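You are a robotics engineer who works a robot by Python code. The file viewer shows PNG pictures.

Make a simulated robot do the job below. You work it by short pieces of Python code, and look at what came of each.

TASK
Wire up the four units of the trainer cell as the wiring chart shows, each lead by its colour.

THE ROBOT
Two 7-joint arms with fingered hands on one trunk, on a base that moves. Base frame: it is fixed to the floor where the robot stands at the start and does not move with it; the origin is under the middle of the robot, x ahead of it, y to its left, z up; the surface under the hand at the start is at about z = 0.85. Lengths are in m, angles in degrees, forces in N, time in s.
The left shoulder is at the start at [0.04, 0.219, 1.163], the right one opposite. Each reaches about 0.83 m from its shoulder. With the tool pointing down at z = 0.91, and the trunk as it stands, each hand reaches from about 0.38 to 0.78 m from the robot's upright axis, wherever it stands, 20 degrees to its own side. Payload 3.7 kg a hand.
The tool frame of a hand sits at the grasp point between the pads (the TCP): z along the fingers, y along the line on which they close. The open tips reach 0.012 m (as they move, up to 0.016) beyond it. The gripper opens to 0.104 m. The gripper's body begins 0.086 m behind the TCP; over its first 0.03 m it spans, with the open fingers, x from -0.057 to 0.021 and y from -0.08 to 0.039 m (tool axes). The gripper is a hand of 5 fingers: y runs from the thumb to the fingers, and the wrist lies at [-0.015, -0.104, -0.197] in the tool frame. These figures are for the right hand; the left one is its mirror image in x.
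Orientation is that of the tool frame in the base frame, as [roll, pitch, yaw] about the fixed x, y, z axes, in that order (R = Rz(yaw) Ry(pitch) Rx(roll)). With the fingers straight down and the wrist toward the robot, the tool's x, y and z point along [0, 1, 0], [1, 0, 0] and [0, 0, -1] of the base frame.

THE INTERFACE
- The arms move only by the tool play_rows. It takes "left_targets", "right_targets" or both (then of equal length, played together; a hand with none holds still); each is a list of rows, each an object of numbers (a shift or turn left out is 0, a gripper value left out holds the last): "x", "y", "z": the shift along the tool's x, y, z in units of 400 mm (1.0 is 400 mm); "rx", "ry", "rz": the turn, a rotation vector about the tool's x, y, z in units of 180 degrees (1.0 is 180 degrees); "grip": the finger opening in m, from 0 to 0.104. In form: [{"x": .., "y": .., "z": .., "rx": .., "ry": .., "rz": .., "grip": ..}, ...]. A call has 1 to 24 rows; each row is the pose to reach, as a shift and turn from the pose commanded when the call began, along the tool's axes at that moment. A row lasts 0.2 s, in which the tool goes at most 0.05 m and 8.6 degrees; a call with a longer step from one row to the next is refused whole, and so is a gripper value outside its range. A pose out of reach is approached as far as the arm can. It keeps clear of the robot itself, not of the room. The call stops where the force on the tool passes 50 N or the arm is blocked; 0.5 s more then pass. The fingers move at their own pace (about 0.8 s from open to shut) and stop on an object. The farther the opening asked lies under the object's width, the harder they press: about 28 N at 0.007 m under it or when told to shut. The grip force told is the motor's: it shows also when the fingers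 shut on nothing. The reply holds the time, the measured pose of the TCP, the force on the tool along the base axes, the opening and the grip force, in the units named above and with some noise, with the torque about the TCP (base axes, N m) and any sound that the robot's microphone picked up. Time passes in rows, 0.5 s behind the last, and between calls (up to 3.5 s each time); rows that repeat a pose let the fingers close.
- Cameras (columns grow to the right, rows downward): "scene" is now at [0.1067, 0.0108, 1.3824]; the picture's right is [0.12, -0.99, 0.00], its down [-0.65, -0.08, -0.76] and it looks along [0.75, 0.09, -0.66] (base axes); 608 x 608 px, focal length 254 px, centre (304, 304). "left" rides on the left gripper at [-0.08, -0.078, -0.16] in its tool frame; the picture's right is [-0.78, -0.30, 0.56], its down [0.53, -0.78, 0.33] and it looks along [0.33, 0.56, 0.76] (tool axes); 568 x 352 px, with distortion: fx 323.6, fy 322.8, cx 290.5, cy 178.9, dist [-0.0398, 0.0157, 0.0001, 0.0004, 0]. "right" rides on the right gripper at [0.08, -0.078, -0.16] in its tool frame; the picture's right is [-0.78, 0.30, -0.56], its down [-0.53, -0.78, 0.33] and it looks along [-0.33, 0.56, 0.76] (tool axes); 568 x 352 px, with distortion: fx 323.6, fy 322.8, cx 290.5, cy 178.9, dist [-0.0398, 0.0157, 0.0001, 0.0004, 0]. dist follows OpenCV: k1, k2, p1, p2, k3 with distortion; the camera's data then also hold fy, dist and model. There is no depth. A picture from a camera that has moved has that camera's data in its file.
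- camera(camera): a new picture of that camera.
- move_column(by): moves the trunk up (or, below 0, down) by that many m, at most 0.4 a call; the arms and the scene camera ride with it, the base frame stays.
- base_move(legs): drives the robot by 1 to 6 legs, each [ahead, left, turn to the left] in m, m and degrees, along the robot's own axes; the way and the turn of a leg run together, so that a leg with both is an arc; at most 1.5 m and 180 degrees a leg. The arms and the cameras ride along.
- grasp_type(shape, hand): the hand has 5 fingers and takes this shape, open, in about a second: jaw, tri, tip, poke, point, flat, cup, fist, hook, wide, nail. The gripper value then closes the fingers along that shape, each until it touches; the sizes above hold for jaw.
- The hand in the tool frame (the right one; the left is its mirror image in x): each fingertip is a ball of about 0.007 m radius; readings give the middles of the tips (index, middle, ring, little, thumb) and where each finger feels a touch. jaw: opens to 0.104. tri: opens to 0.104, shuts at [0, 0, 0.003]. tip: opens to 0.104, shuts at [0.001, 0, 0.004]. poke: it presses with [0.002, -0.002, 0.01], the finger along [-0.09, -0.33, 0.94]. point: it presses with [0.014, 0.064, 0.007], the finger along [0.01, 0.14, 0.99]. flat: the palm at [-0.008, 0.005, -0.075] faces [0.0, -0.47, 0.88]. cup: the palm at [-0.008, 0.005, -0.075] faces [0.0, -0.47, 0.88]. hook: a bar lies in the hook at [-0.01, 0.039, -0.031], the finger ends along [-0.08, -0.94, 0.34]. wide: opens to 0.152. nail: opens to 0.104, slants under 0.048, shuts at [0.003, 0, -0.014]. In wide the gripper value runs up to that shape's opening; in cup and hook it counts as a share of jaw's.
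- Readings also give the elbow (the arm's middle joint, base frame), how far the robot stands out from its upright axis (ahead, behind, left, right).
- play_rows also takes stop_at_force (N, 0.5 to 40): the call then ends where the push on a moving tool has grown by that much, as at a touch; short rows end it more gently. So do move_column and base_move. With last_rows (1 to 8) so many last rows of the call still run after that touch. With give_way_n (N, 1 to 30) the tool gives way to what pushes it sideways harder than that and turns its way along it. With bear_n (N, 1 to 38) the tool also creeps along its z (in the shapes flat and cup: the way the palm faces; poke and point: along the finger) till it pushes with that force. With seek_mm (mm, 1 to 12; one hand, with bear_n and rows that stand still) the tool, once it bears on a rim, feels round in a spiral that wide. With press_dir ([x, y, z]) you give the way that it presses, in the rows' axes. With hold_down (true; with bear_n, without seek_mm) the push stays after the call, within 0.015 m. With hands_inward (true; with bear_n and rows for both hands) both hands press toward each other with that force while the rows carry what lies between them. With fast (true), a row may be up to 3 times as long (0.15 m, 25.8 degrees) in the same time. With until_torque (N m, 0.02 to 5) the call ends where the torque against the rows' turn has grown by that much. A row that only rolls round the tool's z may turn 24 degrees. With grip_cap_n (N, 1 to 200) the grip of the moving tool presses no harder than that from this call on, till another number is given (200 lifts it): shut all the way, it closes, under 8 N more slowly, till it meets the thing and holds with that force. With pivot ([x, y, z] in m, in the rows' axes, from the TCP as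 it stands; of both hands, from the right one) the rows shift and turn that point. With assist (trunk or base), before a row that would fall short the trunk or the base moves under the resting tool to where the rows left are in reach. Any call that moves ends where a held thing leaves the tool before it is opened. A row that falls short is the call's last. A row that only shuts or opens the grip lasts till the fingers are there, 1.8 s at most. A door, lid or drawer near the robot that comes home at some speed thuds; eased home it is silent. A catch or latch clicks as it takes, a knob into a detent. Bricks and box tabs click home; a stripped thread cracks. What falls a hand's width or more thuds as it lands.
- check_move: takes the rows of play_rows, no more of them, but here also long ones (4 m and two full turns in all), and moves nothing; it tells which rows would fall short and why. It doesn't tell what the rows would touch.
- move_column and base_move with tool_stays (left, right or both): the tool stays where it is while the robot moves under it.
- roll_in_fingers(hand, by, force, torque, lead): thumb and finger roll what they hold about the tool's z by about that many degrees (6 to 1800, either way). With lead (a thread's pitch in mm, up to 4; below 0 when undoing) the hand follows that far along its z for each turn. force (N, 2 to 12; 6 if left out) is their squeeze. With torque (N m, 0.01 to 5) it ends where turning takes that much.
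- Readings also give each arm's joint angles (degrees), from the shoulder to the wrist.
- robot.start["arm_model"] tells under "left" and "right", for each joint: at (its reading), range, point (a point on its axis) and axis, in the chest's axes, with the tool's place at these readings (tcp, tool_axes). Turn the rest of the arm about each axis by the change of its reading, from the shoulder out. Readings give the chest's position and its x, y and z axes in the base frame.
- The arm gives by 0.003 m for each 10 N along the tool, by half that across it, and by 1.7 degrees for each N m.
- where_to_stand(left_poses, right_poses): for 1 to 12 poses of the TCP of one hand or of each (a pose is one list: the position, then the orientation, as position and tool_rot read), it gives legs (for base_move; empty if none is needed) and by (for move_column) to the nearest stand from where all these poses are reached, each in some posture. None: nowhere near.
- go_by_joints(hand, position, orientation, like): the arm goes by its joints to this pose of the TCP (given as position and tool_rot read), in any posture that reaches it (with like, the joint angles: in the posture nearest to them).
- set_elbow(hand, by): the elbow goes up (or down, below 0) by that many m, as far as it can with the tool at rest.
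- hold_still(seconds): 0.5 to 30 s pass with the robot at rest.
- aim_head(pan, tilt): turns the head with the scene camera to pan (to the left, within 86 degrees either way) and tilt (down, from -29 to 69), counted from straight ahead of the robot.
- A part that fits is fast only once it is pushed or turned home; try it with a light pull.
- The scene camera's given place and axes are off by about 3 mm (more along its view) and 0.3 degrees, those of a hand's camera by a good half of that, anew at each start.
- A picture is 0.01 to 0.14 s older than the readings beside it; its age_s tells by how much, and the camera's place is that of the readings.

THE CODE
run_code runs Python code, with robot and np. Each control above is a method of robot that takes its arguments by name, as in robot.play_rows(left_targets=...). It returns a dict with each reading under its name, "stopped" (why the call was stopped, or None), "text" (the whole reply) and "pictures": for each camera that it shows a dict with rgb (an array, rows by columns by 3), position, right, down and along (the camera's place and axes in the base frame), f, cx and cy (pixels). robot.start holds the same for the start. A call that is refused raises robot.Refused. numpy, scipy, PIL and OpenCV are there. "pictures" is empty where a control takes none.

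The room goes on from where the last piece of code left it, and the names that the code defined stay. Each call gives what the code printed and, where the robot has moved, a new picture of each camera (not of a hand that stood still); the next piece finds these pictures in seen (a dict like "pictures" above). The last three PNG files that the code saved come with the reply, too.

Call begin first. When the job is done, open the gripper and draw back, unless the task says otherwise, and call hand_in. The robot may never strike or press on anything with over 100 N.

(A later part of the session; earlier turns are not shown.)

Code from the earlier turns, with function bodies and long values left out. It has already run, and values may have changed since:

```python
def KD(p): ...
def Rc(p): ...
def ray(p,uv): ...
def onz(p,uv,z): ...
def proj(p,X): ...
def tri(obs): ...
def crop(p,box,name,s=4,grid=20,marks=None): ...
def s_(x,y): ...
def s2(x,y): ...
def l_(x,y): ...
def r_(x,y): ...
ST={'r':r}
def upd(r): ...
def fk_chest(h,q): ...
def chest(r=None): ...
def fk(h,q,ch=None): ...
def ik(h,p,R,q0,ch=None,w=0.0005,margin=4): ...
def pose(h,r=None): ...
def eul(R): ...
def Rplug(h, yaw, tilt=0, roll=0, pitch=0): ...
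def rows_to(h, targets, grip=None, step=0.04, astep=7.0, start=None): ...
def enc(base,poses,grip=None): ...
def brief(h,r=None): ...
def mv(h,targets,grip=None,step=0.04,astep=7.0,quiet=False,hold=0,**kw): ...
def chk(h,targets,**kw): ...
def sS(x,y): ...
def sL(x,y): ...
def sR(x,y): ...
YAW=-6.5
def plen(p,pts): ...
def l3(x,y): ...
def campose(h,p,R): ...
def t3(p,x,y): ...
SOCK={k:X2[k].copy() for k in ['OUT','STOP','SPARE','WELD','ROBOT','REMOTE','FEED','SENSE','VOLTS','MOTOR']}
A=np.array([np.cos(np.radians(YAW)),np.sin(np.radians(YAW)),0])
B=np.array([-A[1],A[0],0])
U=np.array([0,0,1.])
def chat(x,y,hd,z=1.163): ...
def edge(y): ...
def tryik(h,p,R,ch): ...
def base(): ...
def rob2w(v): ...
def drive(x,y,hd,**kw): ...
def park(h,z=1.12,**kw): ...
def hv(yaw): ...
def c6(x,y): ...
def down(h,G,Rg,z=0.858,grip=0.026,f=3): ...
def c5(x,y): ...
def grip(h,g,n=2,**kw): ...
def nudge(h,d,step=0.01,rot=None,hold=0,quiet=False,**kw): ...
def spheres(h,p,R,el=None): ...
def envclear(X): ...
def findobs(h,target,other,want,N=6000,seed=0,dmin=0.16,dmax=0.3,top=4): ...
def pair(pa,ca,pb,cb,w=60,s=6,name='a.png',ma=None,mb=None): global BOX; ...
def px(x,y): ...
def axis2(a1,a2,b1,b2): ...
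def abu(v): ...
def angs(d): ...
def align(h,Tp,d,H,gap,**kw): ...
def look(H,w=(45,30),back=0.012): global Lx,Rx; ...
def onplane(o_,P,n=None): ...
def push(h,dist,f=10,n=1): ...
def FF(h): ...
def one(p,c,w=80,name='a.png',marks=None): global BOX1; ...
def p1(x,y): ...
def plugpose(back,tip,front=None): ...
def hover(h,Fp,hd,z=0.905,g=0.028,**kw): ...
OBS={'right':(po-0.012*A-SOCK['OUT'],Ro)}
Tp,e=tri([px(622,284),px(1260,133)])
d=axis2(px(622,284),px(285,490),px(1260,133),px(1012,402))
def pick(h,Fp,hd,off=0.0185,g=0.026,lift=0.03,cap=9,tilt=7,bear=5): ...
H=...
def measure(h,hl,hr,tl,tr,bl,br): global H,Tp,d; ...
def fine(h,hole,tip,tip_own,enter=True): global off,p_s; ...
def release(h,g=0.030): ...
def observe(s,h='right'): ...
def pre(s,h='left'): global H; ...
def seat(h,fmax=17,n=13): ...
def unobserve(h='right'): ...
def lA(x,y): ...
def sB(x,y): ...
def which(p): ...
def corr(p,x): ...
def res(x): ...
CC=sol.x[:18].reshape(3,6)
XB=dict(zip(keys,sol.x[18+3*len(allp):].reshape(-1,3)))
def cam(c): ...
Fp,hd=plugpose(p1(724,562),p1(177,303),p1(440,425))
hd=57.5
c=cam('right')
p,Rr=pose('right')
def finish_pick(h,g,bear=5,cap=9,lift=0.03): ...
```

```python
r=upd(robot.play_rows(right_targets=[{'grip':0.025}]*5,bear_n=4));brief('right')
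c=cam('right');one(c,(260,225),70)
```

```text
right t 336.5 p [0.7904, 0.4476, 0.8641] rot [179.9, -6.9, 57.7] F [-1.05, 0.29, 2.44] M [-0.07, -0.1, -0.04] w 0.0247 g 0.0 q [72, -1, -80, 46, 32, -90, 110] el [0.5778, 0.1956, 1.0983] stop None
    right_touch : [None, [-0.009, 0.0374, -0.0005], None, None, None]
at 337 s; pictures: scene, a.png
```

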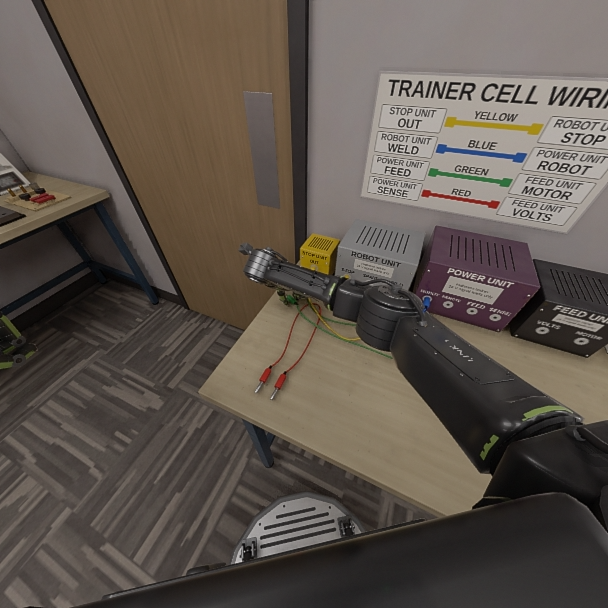

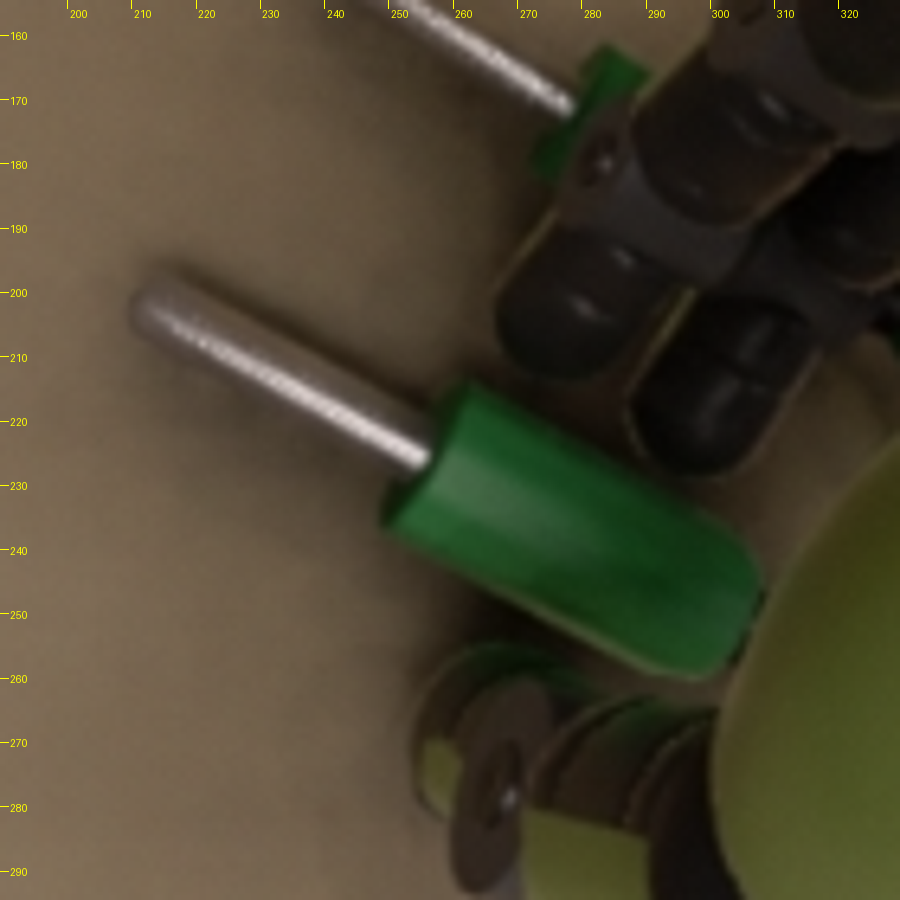

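```python
nudge('right',-0.0015*hv(hd)+0.001*U,grip=None,quiet=True) if False else nudge('right',-0.0015*hv(hd)+0.001*U,quiet=True)
grip('right',0.019,n=2,grip_cap_n=9)
r=upd(robot.play_rows(right_targets=[{'grip':0.019}]*6,bear_n=5));brief('right')
r=upd(robot.play_rows(right_targets=[{'grip':0.0}]*4,bear_n=5,grip_cap_n=9));brief('right')
nudge('right',[0,0,0.03],step=0.006);print(ST['r']['right_fingertips'])
c=cam('right');one(c,(260,235),70)
```

```text
right t 338.7 p [0.789, 0.4448, 0.8647] rot [-179.9, -6.9, 57.7] F [-0.21, -0.15, 0.51] M [0.01, 0.02, -0.02] w 0.0166 g 2.3 q [72, 0, -80, 46, 32, -90, 110] el [0.5778, 0.1922, 1.0957] stop None
    right_touch : [[0.0082, 0.0077, 0.0053], [-0.0084, 0.0085, 0.0033], None, None, [0.0005, -0.0071, 0.004]]
   tips [[0.0087, 0.0131, 0.0035], [-0.0095, 0.0144, 0.0021]] [-0.0007, -0.0132, 0.0017]
right t 340.2 p [0.7904, 0.4453, 0.863] rot [179.9, -6.8, 57.7] F [0.63, -1.01, 3.29] M [-0.07, -0.03, -0.01] w 0.016 g 0.3 q [71, -1, -80, 46, 32, -89, 110] el [0.5818, 0.1956, 1.0959] stop None
    right_touch : [[0.0087, 0.0078, 0.0049], [-0.0129, 0.012, 0.0108], None, None, [0.0003, -0.0084, 0.0037]]
right t 341.4 p [0.7897, 0.446, 0.8624] rot [-180.0, -6.9, 57.7] F [0.02, -1.3, 4.57] M [-0.07, -0.05, -0.02] w 0.0146 g 8.9 q [71, -1, -80, 46, 32, -89, 110] el [0.5818, 0.1956, 1.0959] stop None
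    right_touch : [[0.0084, 0.0086, 0.0042], [-0.0098, 0.0084, 0.007], None, None, [-0.0002, -0.0077, 0.0027]]
right t 342.7 p [0.79, 0.4466, 0.8889] rot [-179.9, -6.9, 57.7] F [-0.2, -0.4, -0.1] M [-0.05, 0.03, 0.03] w 0.0147 g 9.1 q [73, 0, -78, 49, 33, -93, 109] el [0.5839, 0.1905, 1.1029] stop None
    right_touch : [[0.0071, 0.0081, 0.0041], [-0.0099, 0.0083, 0.0042], None, None, [-0.0006, -0.0084, 0.0044]]
[[0.0087, 0.013, 0.0034], [-0.0084, 0.014, 0.0031], [-0.0252, -0.005, -0.0648], [-0.037, -0.0057, -0.0704], [0.0001, -0.0136, 0.0016]]
at 343 s; pictures: scene, right, a.png
```

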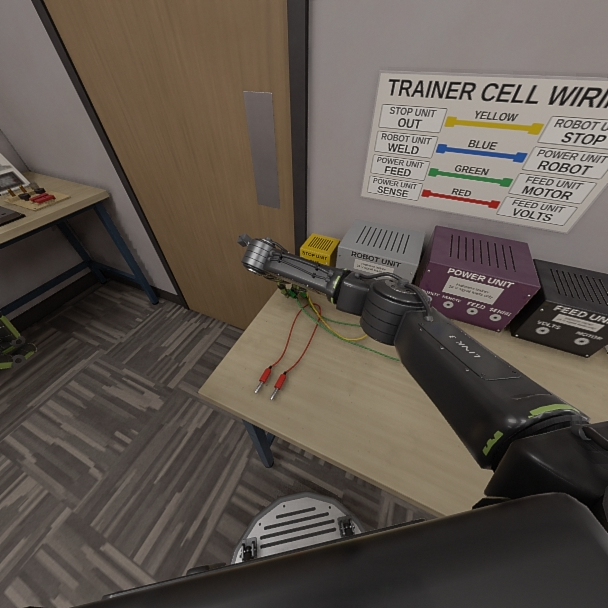

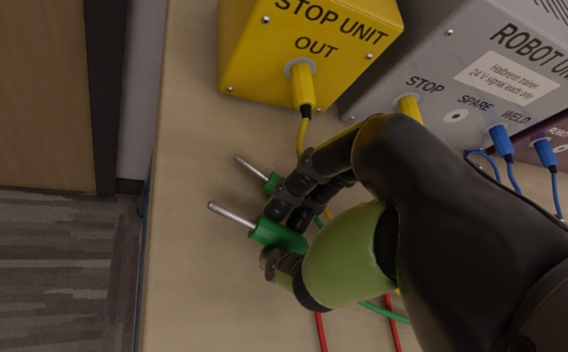

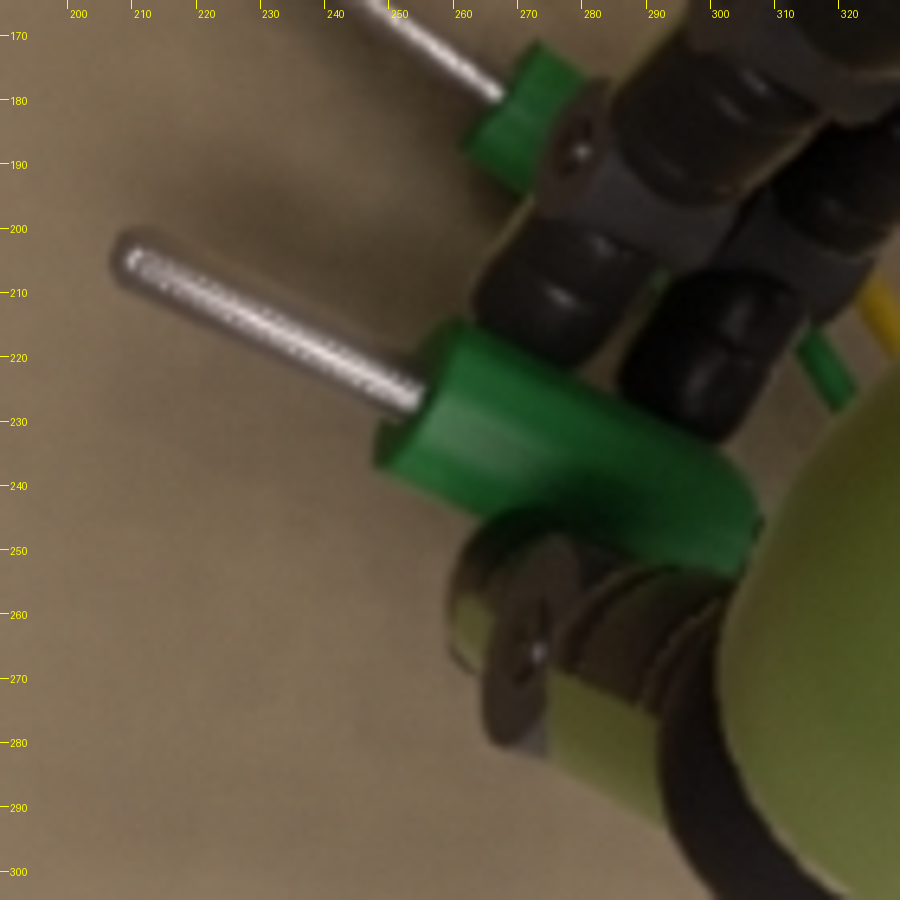

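```python
Mi=np.eye(3)-2*np.outer(B,B)
OBS['left']=(Mi@OBS['right'][0],Mi@OBS['right'][1]@np.diag([-1,1,1.]))
RiR=Rplug('right',YAW,7,22)
def held(h): return ST['r'][h+'_width']>0.005 and ST['r'][h+'_grasp_force']>4
r=mv('right',[(np.array([0.76,0.45,0.915]),Rplug('right',57,7)),(np.array([0.67,0.40,0.92]),Rplug('right',60,7,5)),(np.array([0.63,0.28,0.92]),Rplug('right',55,7,10))],step=0.025,astep=5)
if held('right'):
    r=upd(robot.base_move(legs=[[0,0,float(-6.5-base()[2])]]));print(base(),r['stopped'])
    brief('right')
    r=upd(robot.aim_head(pan=-5,tilt=46))
```

```text
right t 345.8 p [0.6288, 0.2806, 0.9199] rot [-170.0, -6.9, 53.7] F [-0.3, -0.2, -0.1] M [0.0, 0.01, 0.02] w 0.0147 g 9.0 q [81, 36, -92, 119, 59, -106, 146] el [0.635, 0.0078, 1.1494] stop None
    right_touch : [[0.0084, 0.0073, 0.0041], [-0.0097, 0.0075, 0.0044], None, None, [-0.0007, -0.0081, 0.004]]
[ 0.1885  0.2116 -7.1   ] None
right t 347.9 p [0.592, 0.0176, 0.9201] rot [-170.0, -6.7, 19.6] F [0.7, -0.4, -0.2] M [-0.01, 0.02, -0.01] w 0.0147 g 8.6 q [81, 36, -92, 119, 59, -106, 146] el [0.4448, -0.2113, 1.1484] stop None
    right_touch : [[0.0082, 0.0076, 0.0036], [-0.0092, 0.0079, 0.0037], None, None, [-0.0003, -0.0079, 0.004]]
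at 349 s; pictures: scene, right, left
```

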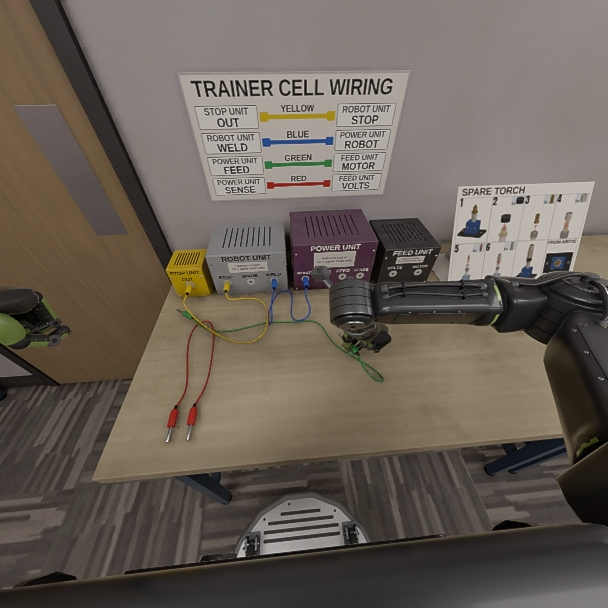

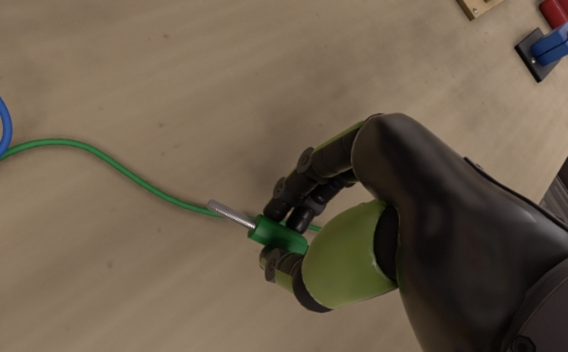

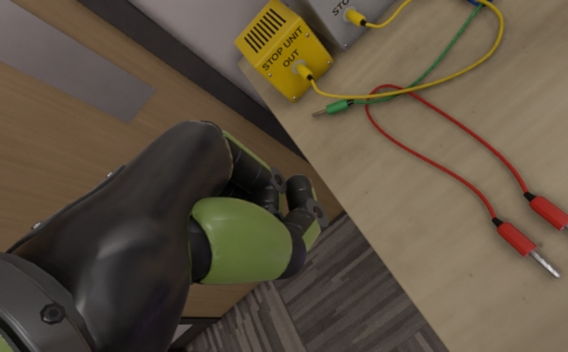

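```python
s='MOTOR'
drive(0.25,0.03,-6.5)
way=[(np.array([0.70,-0.23,0.915]),Rplug('right',0,7,20)),(SOCK[s]-0.095*A+0.008*U,RiR)]
chk('right',way+[(SOCK[s]-0.015*A,RiR)])
r=mv('right',way,step=0.02,astep=5)
if held('right'):
    observe(s,'left');pre(s,'right')
```

```text
base [0.2498, 0.0274, -6.3] None 351.1
every row is in reach
right fingertips at the last pose, as now bent (base frame): [[0.827, -0.293, 0.888], [0.81, -0.292, 0.887], [0.784, -0.296, 0.955], [0.772, -0.295, 0.958], [0.821, -0.269, 0.899]]
right t 353.2 p [0.7389, -0.2709, 0.9042] rot [-157.8, -6.4, -9.2] F [-0.2, 0.4, -0.5] M [-0.03, -0.01, 0.0] w 0.0147 g 8.7 q [78, 45, -85, 94, 67, -95, 143] el [0.4738, -0.4297, 1.1436] stop None
    right_touch : [[0.0089, 0.0084, 0.0039], [-0.0088, 0.0079, 0.0039], None, None, [0.0005, -0.0088, 0.0038]]
left t 357.7 p [0.7516, -0.141, 0.9196] rot [164.2, 42.6, 67.5] F [0.1, -0.1, -0.3] M [0.03, 0.0, -0.02] w 0.0001 g 0.0 q [49, 20, -68, 98, 20, -42, 86] el [0.5571, 0.3061, 0.9964] stop None
    right_touch : [[0.0095, 0.0079, 0.0035], [-0.0087, 0.0083, 0.0048], None, None, [-0.0002, -0.0087, 0.0041]]
at 358 s; pictures: scene, right, left, a.png
```

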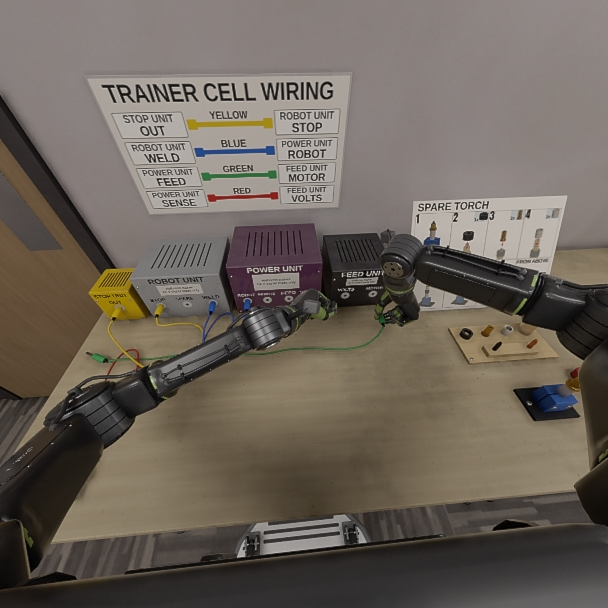

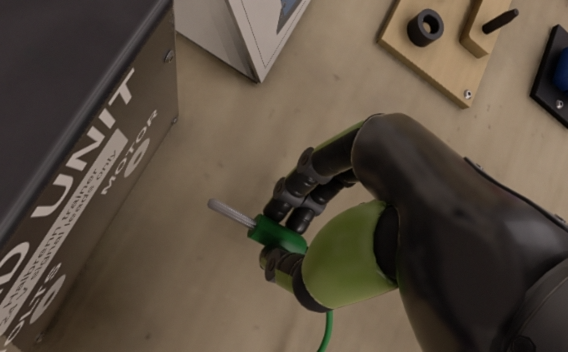

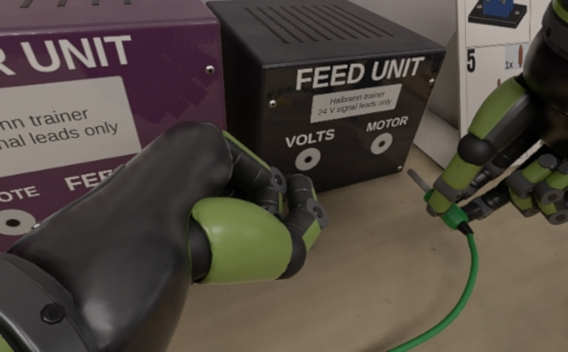

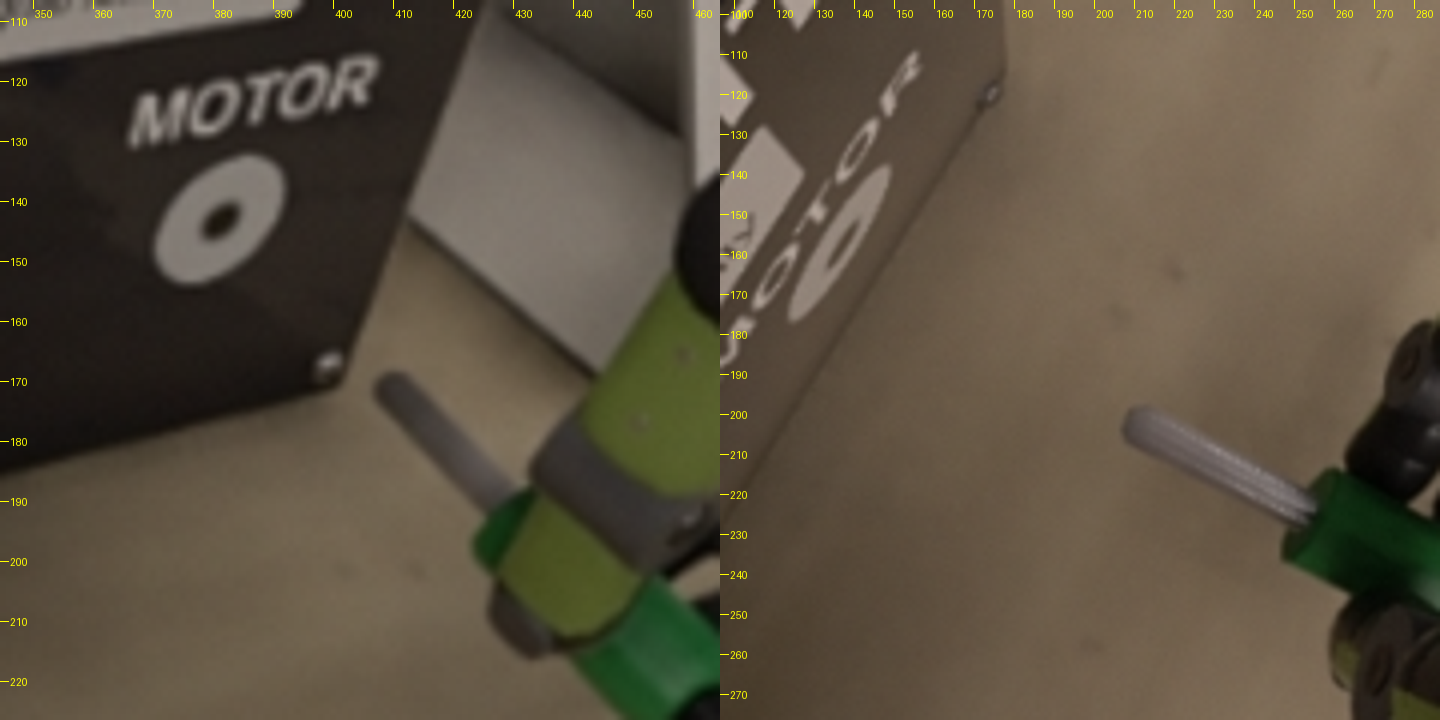

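```python
measure('right',(221,221),(840,244),(393,390),(1142,426),(501,501),(1305,512))
align('right',Tp,d,H,0.010)
look(H,back=0.018,w=(35,50))
```

```text
hole [ 0.83   -0.2823  0.8988] [array([-0.2, -0.1]), array([ 0.4, -0.1])]
tip [ 0.7838 -0.274   0.9008] [array([0.4, 0.1]), array([-0.6,  0.1])] [46.8 -3.  -2. ]
(np.float64(-6.4), np.float64(2.7))
in tool [ 0.0441 -0.0032  0.0082] [ 0.9967 -0.0201  0.079 ]
right t 359.5 p [0.7761, -0.2779, 0.9031] rot [-158.1, -4.1, -9.3] F [0.1, -0.7, 0.5] M [0.03, -0.01, 0.01] w 0.0146 g 8.5 q [79, 39, -84, 81, 68, -95, 135] el [0.4998, -0.4041, 1.1452] stop None
    right_touch : [[0.0084, 0.0079, 0.0037], [-0.0092, 0.0078, 0.0045], None, None, [0.0002, -0.0082, 0.0041]]
at 360 s; pictures: scene, right, a.png
```

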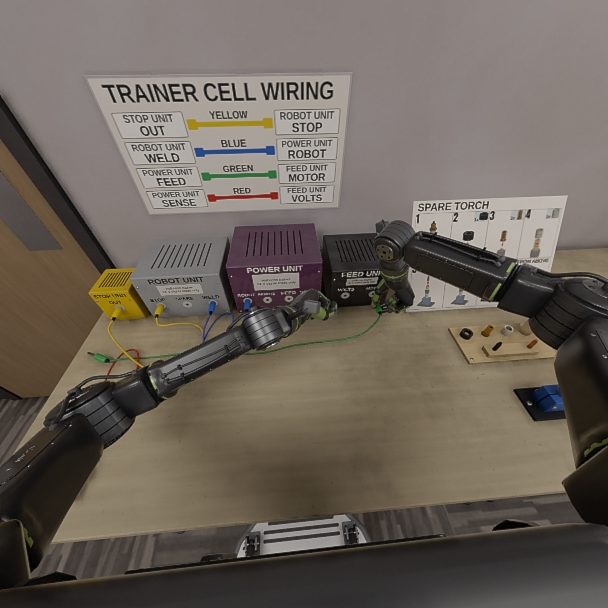

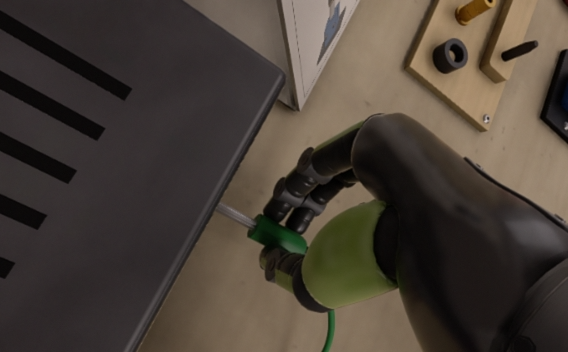

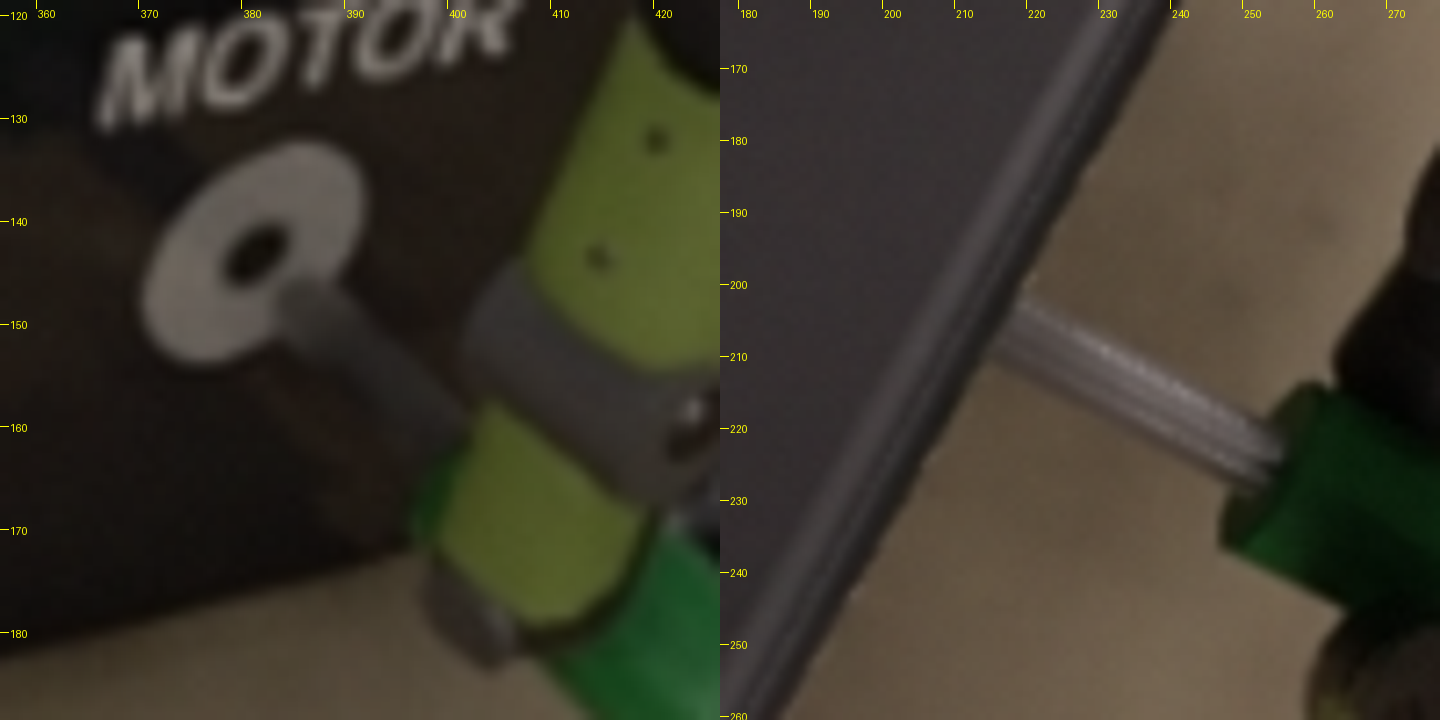

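```python
fine('right',(256,256),(305,312),(967,304))
```

```text
stereo [8.3 0.  1.1] [array([-0.2, -0. ]), array([ 0.4, -0.1])]
offset [ 9.1 -1.  -0. ]
right t 362.0 p [0.7923, -0.2833, 0.9042] rot [-158.1, -4.0, -9.3] F [-1.78, 0.92, 0.1] M [0.01, -0.01, -0.03] w 0.0146 g 8.8 q [79, 37, -84, 76, 68, -94, 132] el [0.5057, -0.3933, 1.1398] stop None
    right_touch : [[0.008, 0.0066, 0.0042], [-0.0089, 0.0083, 0.0042], None, None, [-0.001, -0.0084, 0.0043]]
[15.3  0.1  0.6]
at 362 s; pictures: scene, right, a.png
```

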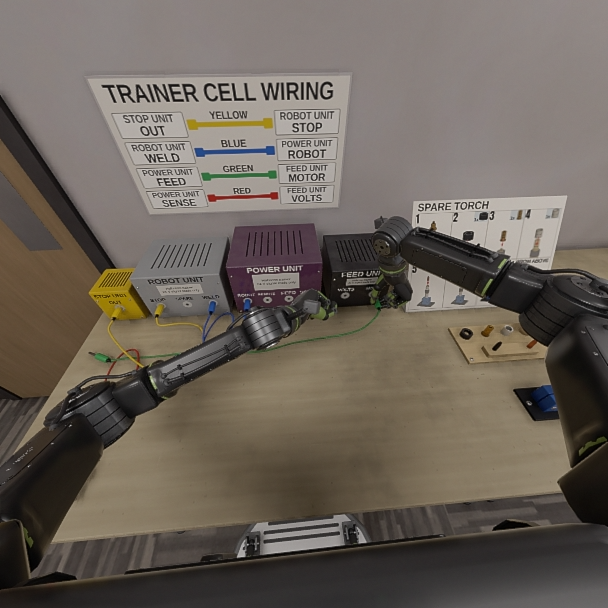

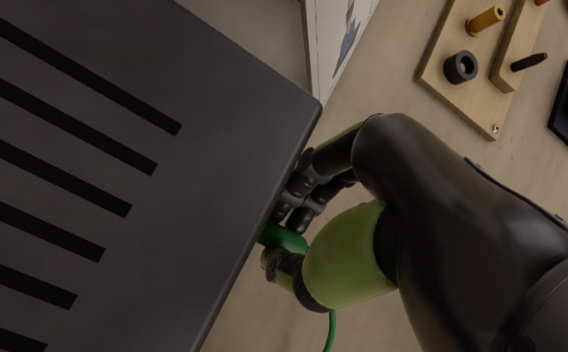

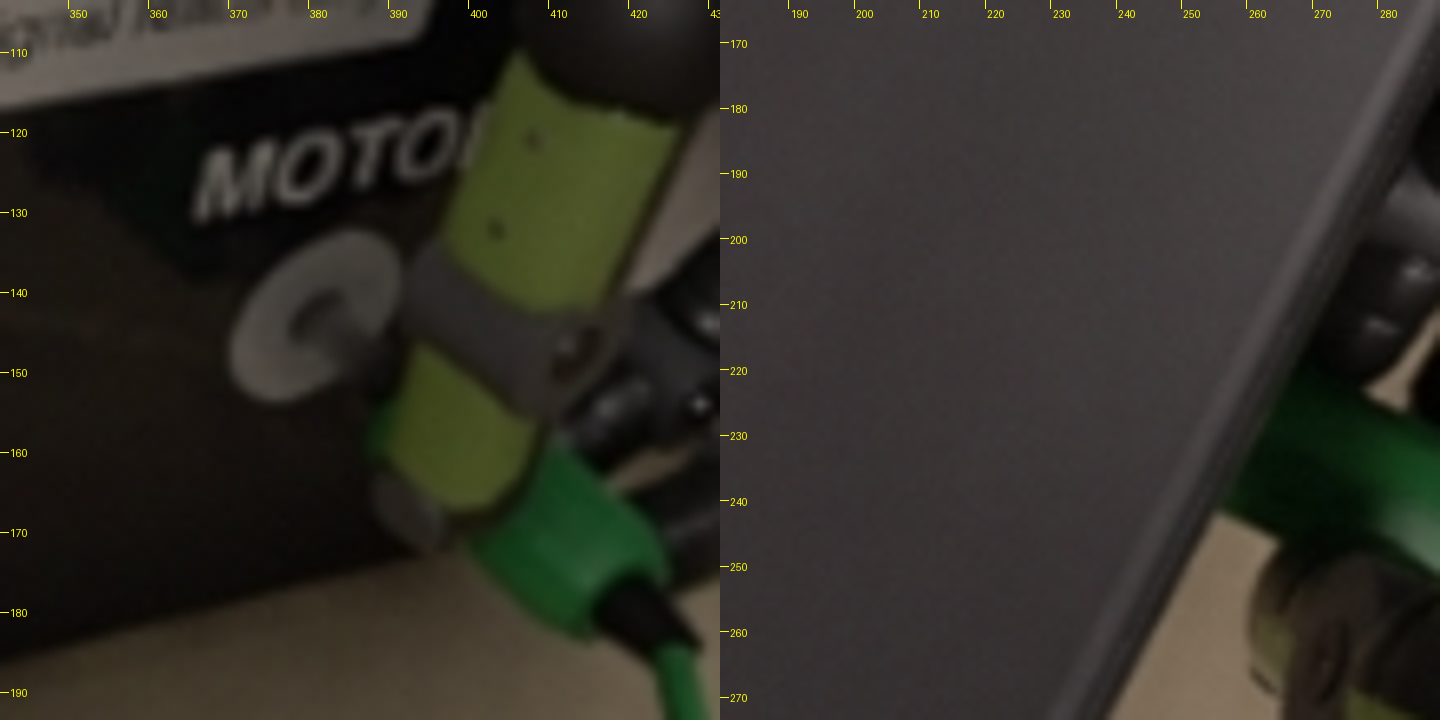

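```python
sn=seat('right')
if sn: release('right')
else: look(H,back=0.01,w=(45,55))
```

```text
right t 362.9 p [0.7927, -0.2831, 0.9044] rot [-158.1, -4.1, -9.2] F [-1.6, 0.79, -0.02] M [0.01, -0.02, 0.04] w 0.011 g 23.7 q [79, 37, -84, 76, 68, -94, 132] el [0.5057, -0.3933, 1.1398] stop None
    right_touch : [[0.0076, 0.0073, 0.0037], [-0.0092, 0.0075, 0.0035], None, None, [-0.0012, -0.008, 0.0046]]
   tips [[0.0084, 0.0115, 0.0043], [-0.0097, 0.0118, 0.0031]] [-0.0015, -0.0126, 0.0022]
travel [16.9  0.3  1.3] F [-5.1364  0.4716  0.7   ] w 0.0105 None None
travel [16.6 -0.7  0. ] F [-9.303   0.4699  1.6   ] w 0.0104 None None
travel [22.6  1.7  0.6] F [-5.147   1.0944  1.36  ] w 0.0106 None None
travel [24.6  0.9  1.7] F [-8.7675  0.8932  1.89  ] w 0.0106 None None
travel [25.8  1.8  0.6] F [-11.8455   1.4081   2.18  ] w 0.0106 None None
travel [29.3  1.5  0.5] F [-13.9182   0.9606   2.53  ] w 0.0105 None None
travel [31.7  1.3  1.9] F [-10.5633   0.5779   1.63  ] w 0.0105 None None
travel [35.7  1.4  2.1] F [-11.4852   0.8956   1.98  ] w 0.0105 None None
travel [36.5  1.9  1.4] F [-16.3283   0.7363   2.06  ] w 0.0105 None snap
snap True [[0.0065, 0.0069, 0.0043], [-0.0109, 0.0075, 0.0039], None, None, [-0.0023, -0.0081, 0.0033]]
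right t 377.7 p [0.8128, -0.2852, 0.9059] rot [-158.0, -4.0, -9.2] F [-0.73, 0.29, -0.13] M [-0.03, -0.05, 0.02] w 0.029 g 0.0 q [80, 33, -83, 69, 67, -94, 128] el [0.5195, -0.3782, 1.1409] stop None
    right_touch : [None, None, None, None, [0.0222, -0.0284, -0.0779]]
   tips [[0.0087, 0.0187, 0.0037], [-0.0095, 0.0189, 0.0037]] [0.0, -0.0182, 0.0022]
right t 380.0 p [0.7427, -0.2879, 0.9567] rot [-158.0, -4.0, -9.3] F [-0.1, -0.2, 0.0] M [0.0, 0.03, 0.0] w 0.0295 g 0.0 q [81, 45, -79, 92, 71, -103, 137] el [0.4755, -0.4302, 1.1607] stop None
at 380 s; pictures: scene, right, a.png
```

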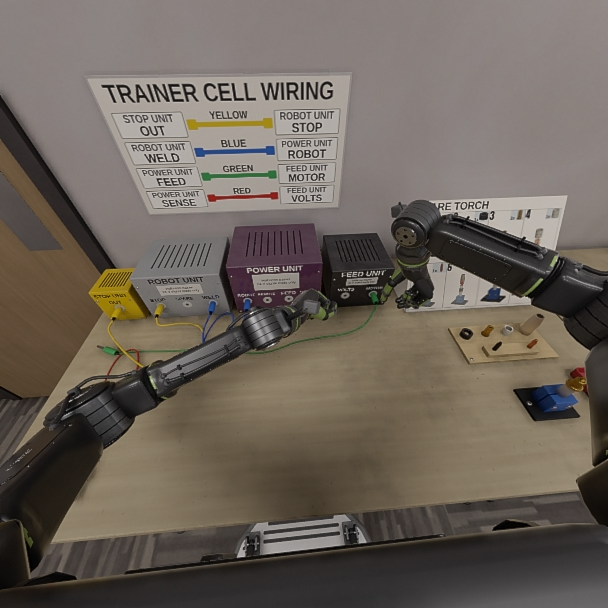

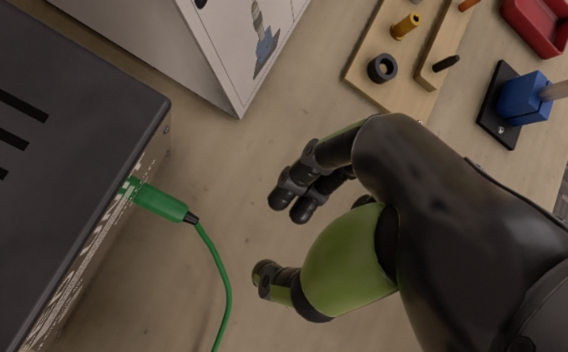

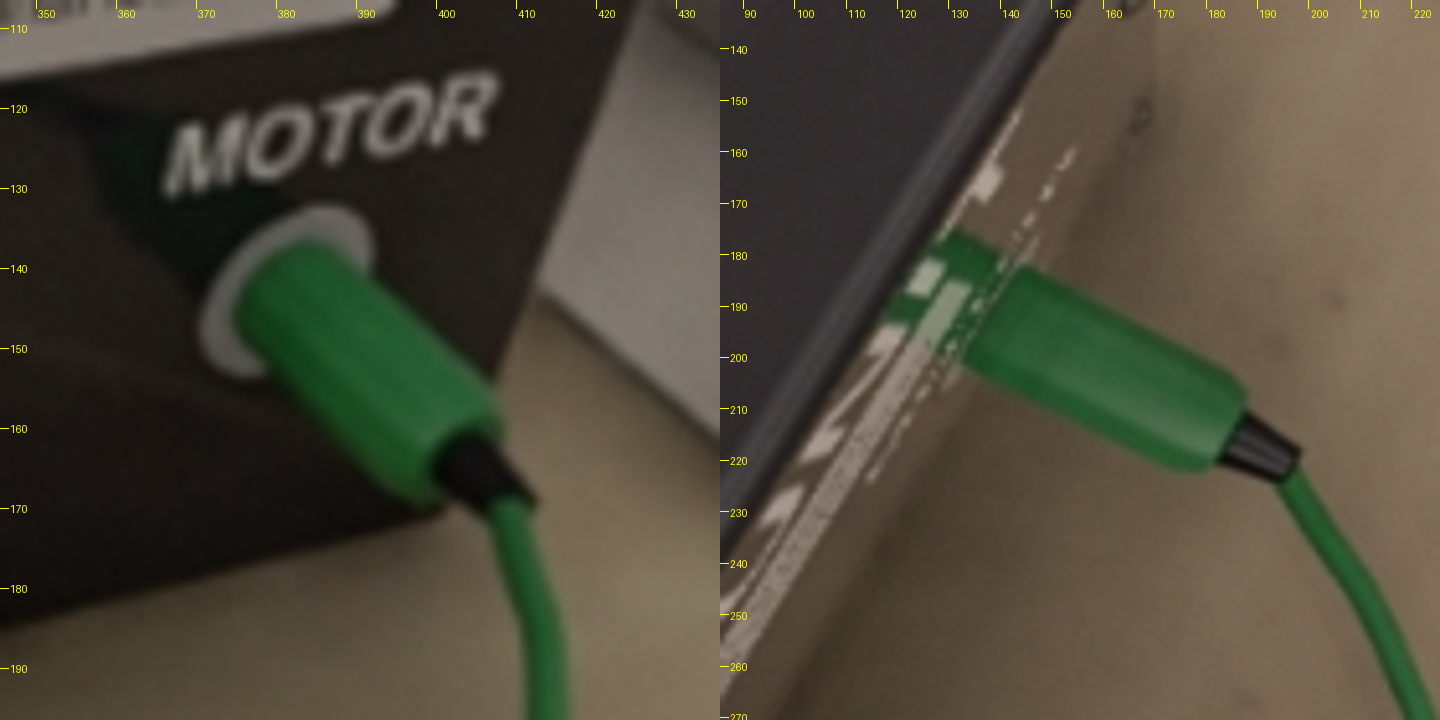

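```python
unobserve('left')
mv('right',[(np.array([0.68,-0.26,1.0]),Rplug('right',15,7,15)),(rob2w([0.42,-0.2,1.05]),Rplug('right',70,7))])
drive(0.23,0.16,-6.5)
mv('left',(np.array([0.66,0.50,0.98]),Rplug('left',-110,0,0)),hold=1)
r=upd(robot.aim_head(pan=15,tilt=46))
Lx=cam('left');Sx=cam('scene')
crop(Lx,(250,0,568,352),'a.png',3.5);crop(Sx,(150,220,400,440),'b.png',4.5)
```

```text
left t 382.9 p [0.6895, 0.1795, 1.102] rot [-179.8, 10.1, 83.6] F [-0.3, -0.3, -0.7] M [-0.01, 0.02, 0.02] w 0.0001 g 0.0 q [79, 61, -52, 130, 73, -91, 66] el [0.507, 0.4912, 1.1698] stop None
right t 386.5 p [0.6454, -0.2194, 1.0509] rot [-179.7, -7.1, 70.0] F [1.4, 0.2, 0.2] M [0.0, 0.01, -0.01] w 0.0295 g 0.2 q [90, 61, -76, 134, 63, -90, 87] el [0.406, -0.4795, 1.1931] stop None
base [0.2278, 0.1605, -6.6] None 388.4
left t 390.8 p [0.6568, 0.4985, 0.9804] rot [-179.8, 0.0, 70.1] F [0.0, 0.2, -0.6] M [0.01, 0.01, 0.03] w 0.0001 g 0.1 q [55, 98, -60, 124, 80, -47, 18] el [0.308, 0.6906, 1.2156] stop None
at 392 s; pictures: scene, right, left, a.png, b.png
```

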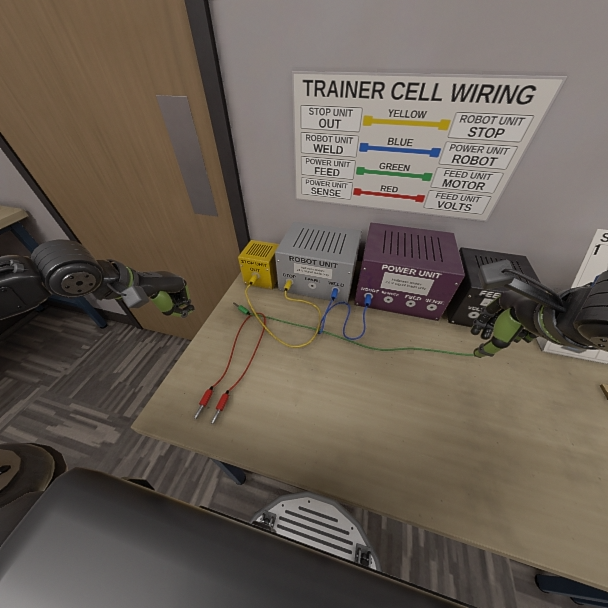

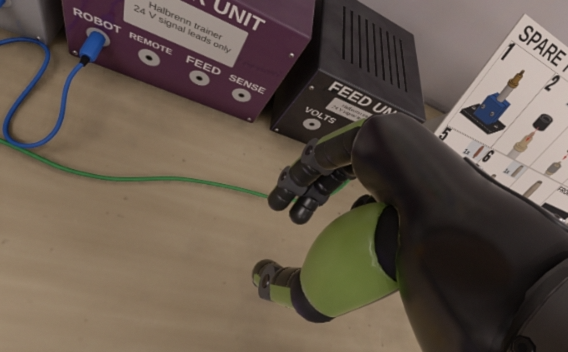

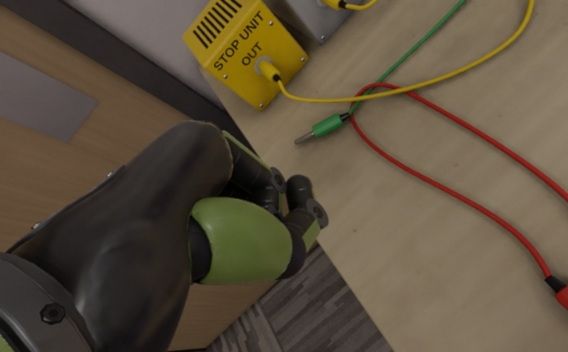

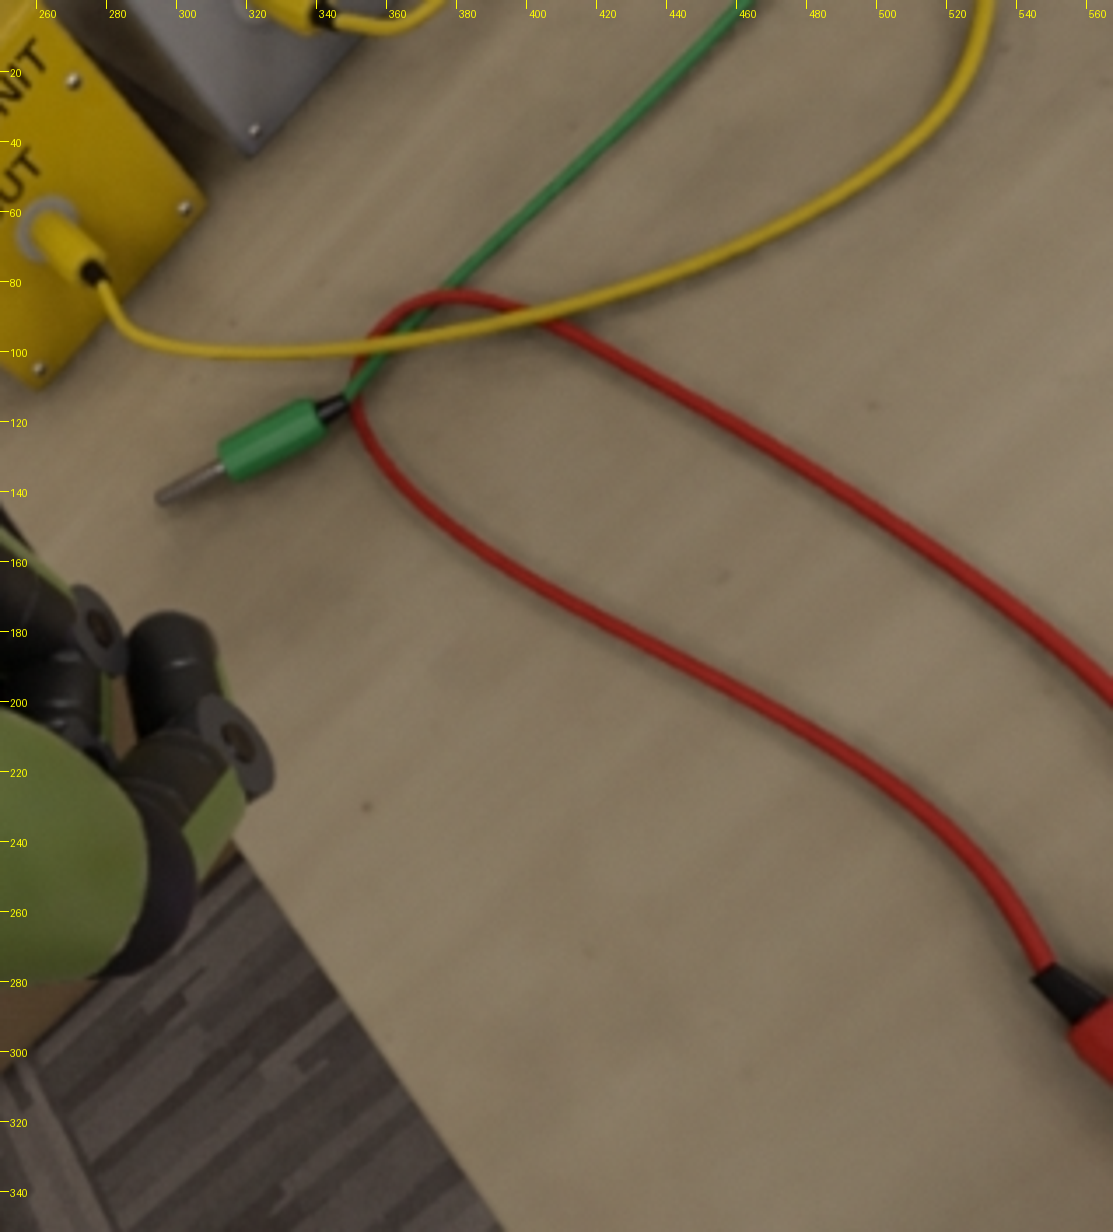

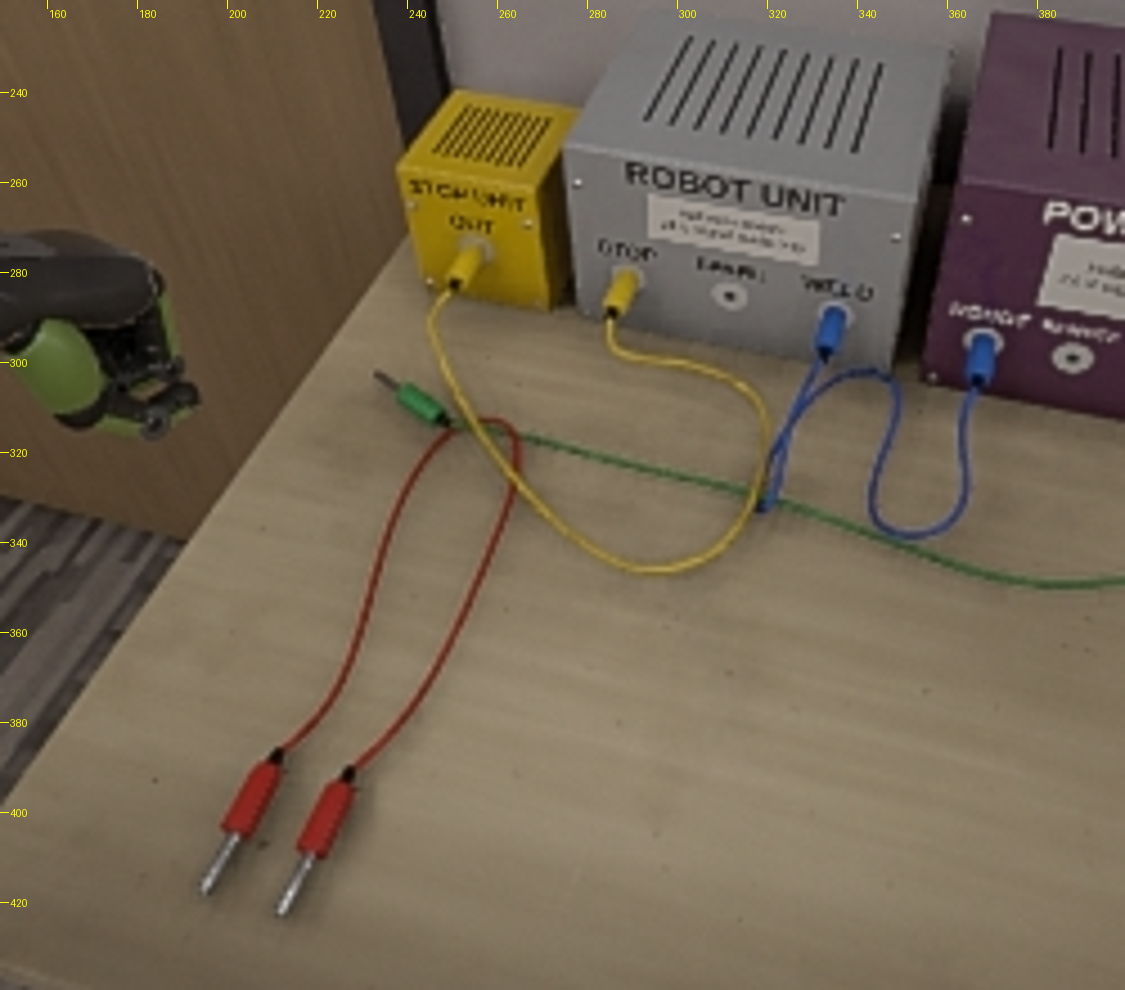

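```python
GF=plugpose(lA(317,415),lA(155,499),lA(226,463))
poly=np.array([(455,284),(434,308),(432,330),(445,375),(470,420),(500,462),(540,510),(590,555)],float)
dense=np.concatenate([np.linspace(a,b,20) for a,b in zip(poly[:-1],poly[1:])])
for a in [(93,272),(115,320),(150,345),(220,352),(300,351),(370,346),(450,334),(540,316)]:
    best=min((tri([lA(*a),sB(*b)]) for b in dense),key=lambda t:np.abs(t[1]).sum())
    X=best[0]-GF[0];print(best[0],'along',round(X@hv(GF[1])*1000),'left',round(X@hv(GF[1]+90)*1000),np.abs(best[1]).sum())
for a in [(356,400),(372,450),(410,505),(365,345),(400,308)]:
    X=onz(*lA(*a),0.8525)-GF[0];print('red',round(X@hv(GF[1])*1000),round(X@hv(GF[1]+90)*1000))
print(tri([lA(155,499),sB(375,373)]),tri([lA(317,415),sB(438,416)]))
```

```text
front [0.8097 0.4383 0.858 ] hd 59.4 len 0.0626
[0.8755 0.4165 0.8984] along 15 left -68 0.30000000000000004
[0.8546 0.4249 0.8949] along 11 left -45 0.2
[0.8435 0.4241 0.8863] along 5 left -36 0.1
[0.822  0.4124 0.88  ] along -16 left -24 0.2
[0.8014 0.3974 0.8731] along -39 left -14 0.5
[0.7853 0.384  0.8679] along -59 left -7 0.2
[0.7699 0.3672 0.861 ] along -81 left -2 0.2
[0.7524 0.349  0.857 ] along -106 left 4 0.5
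red -46 -3
red -46 18
red -52 42
red -54 -21
red -69 -28
(array([0.8252, 0.4626, 0.8574]), [array([-0.1, -0.1]), array([-0.,  0.])]) (array([0.7926, 0.4087, 0.8587]), [array([-0.3, -0.3]), array([-0. ,  0.2])])
at 392 s; pictures: none, as the robot has not moved
```

```python
mv('left',(rob2w([0.36,0.36,1.08]),Rplug('left',base()[2]-100,0,0)))
drive(0.19,0.21,-6.5)
r=upd(robot.base_move(legs=[[0,0,34.0]]));print(base(),r['stopped'])
r=upd(robot.aim_head(pan=-10,tilt=46))
Fp,hd=GF
way=[(np.array([0.72,0.36,1.02]),Rplug('right',75,8)),(np.r_[(Fp-0.03*hv(hd))[:2],0.96],Rplug('right',hd,8))]
chk('right',way+[(Fp+0.012*hv(hd)+0.008*U,Rplug('right',hd,7))])
mv('right',way)
hover('right',Fp,hd,z=0.915)
```

```text
left t 393.1 p [0.6281, 0.4767, 1.0831] rot [180.0, -0.1, 73.6] F [0.1, -0.4, -1.0] M [-0.01, 0.01, 0.01] w 0.0001 g 0.0 q [62, 99, -44, 130, 90, -68, 26] el [0.3012, 0.6909, 1.2175] stop None
base [0.1898, 0.2055, -6.3] None 394.6
[ 0.1928  0.2104 27.4   ] None
every row is in reach
right fingertips at the last pose, as now bent (base frame): [[0.839, 0.445, 0.863], [0.83, 0.43, 0.861], [0.793, 0.425, 0.918], [0.786, 0.415, 0.923], [0.796, 0.46, 0.863]]
right t 399.9 p [0.7936, 0.4138, 0.961] rot [179.9, -7.7, 59.2] F [0.0, 0.0, -0.4] M [0.0, -0.01, 0.0] w 0.0295 g 0.1 q [85, 11, -87, 66, 47, -98, 113] el [0.6208, 0.1401, 1.1574] stop None
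right t 401.5 p [0.7944, 0.4113, 0.9138] rot [-179.9, -8.0, 59.8] F [-1.2, 0.2, 1.0] M [0.02, -0.02, 0.01] w 0.0281 g 0.0 q [80, 11, -88, 66, 44, -94, 115] el [0.6223, 0.1398, 1.1328] stop None
at 402 s; pictures: scene, right, left, a.png
```

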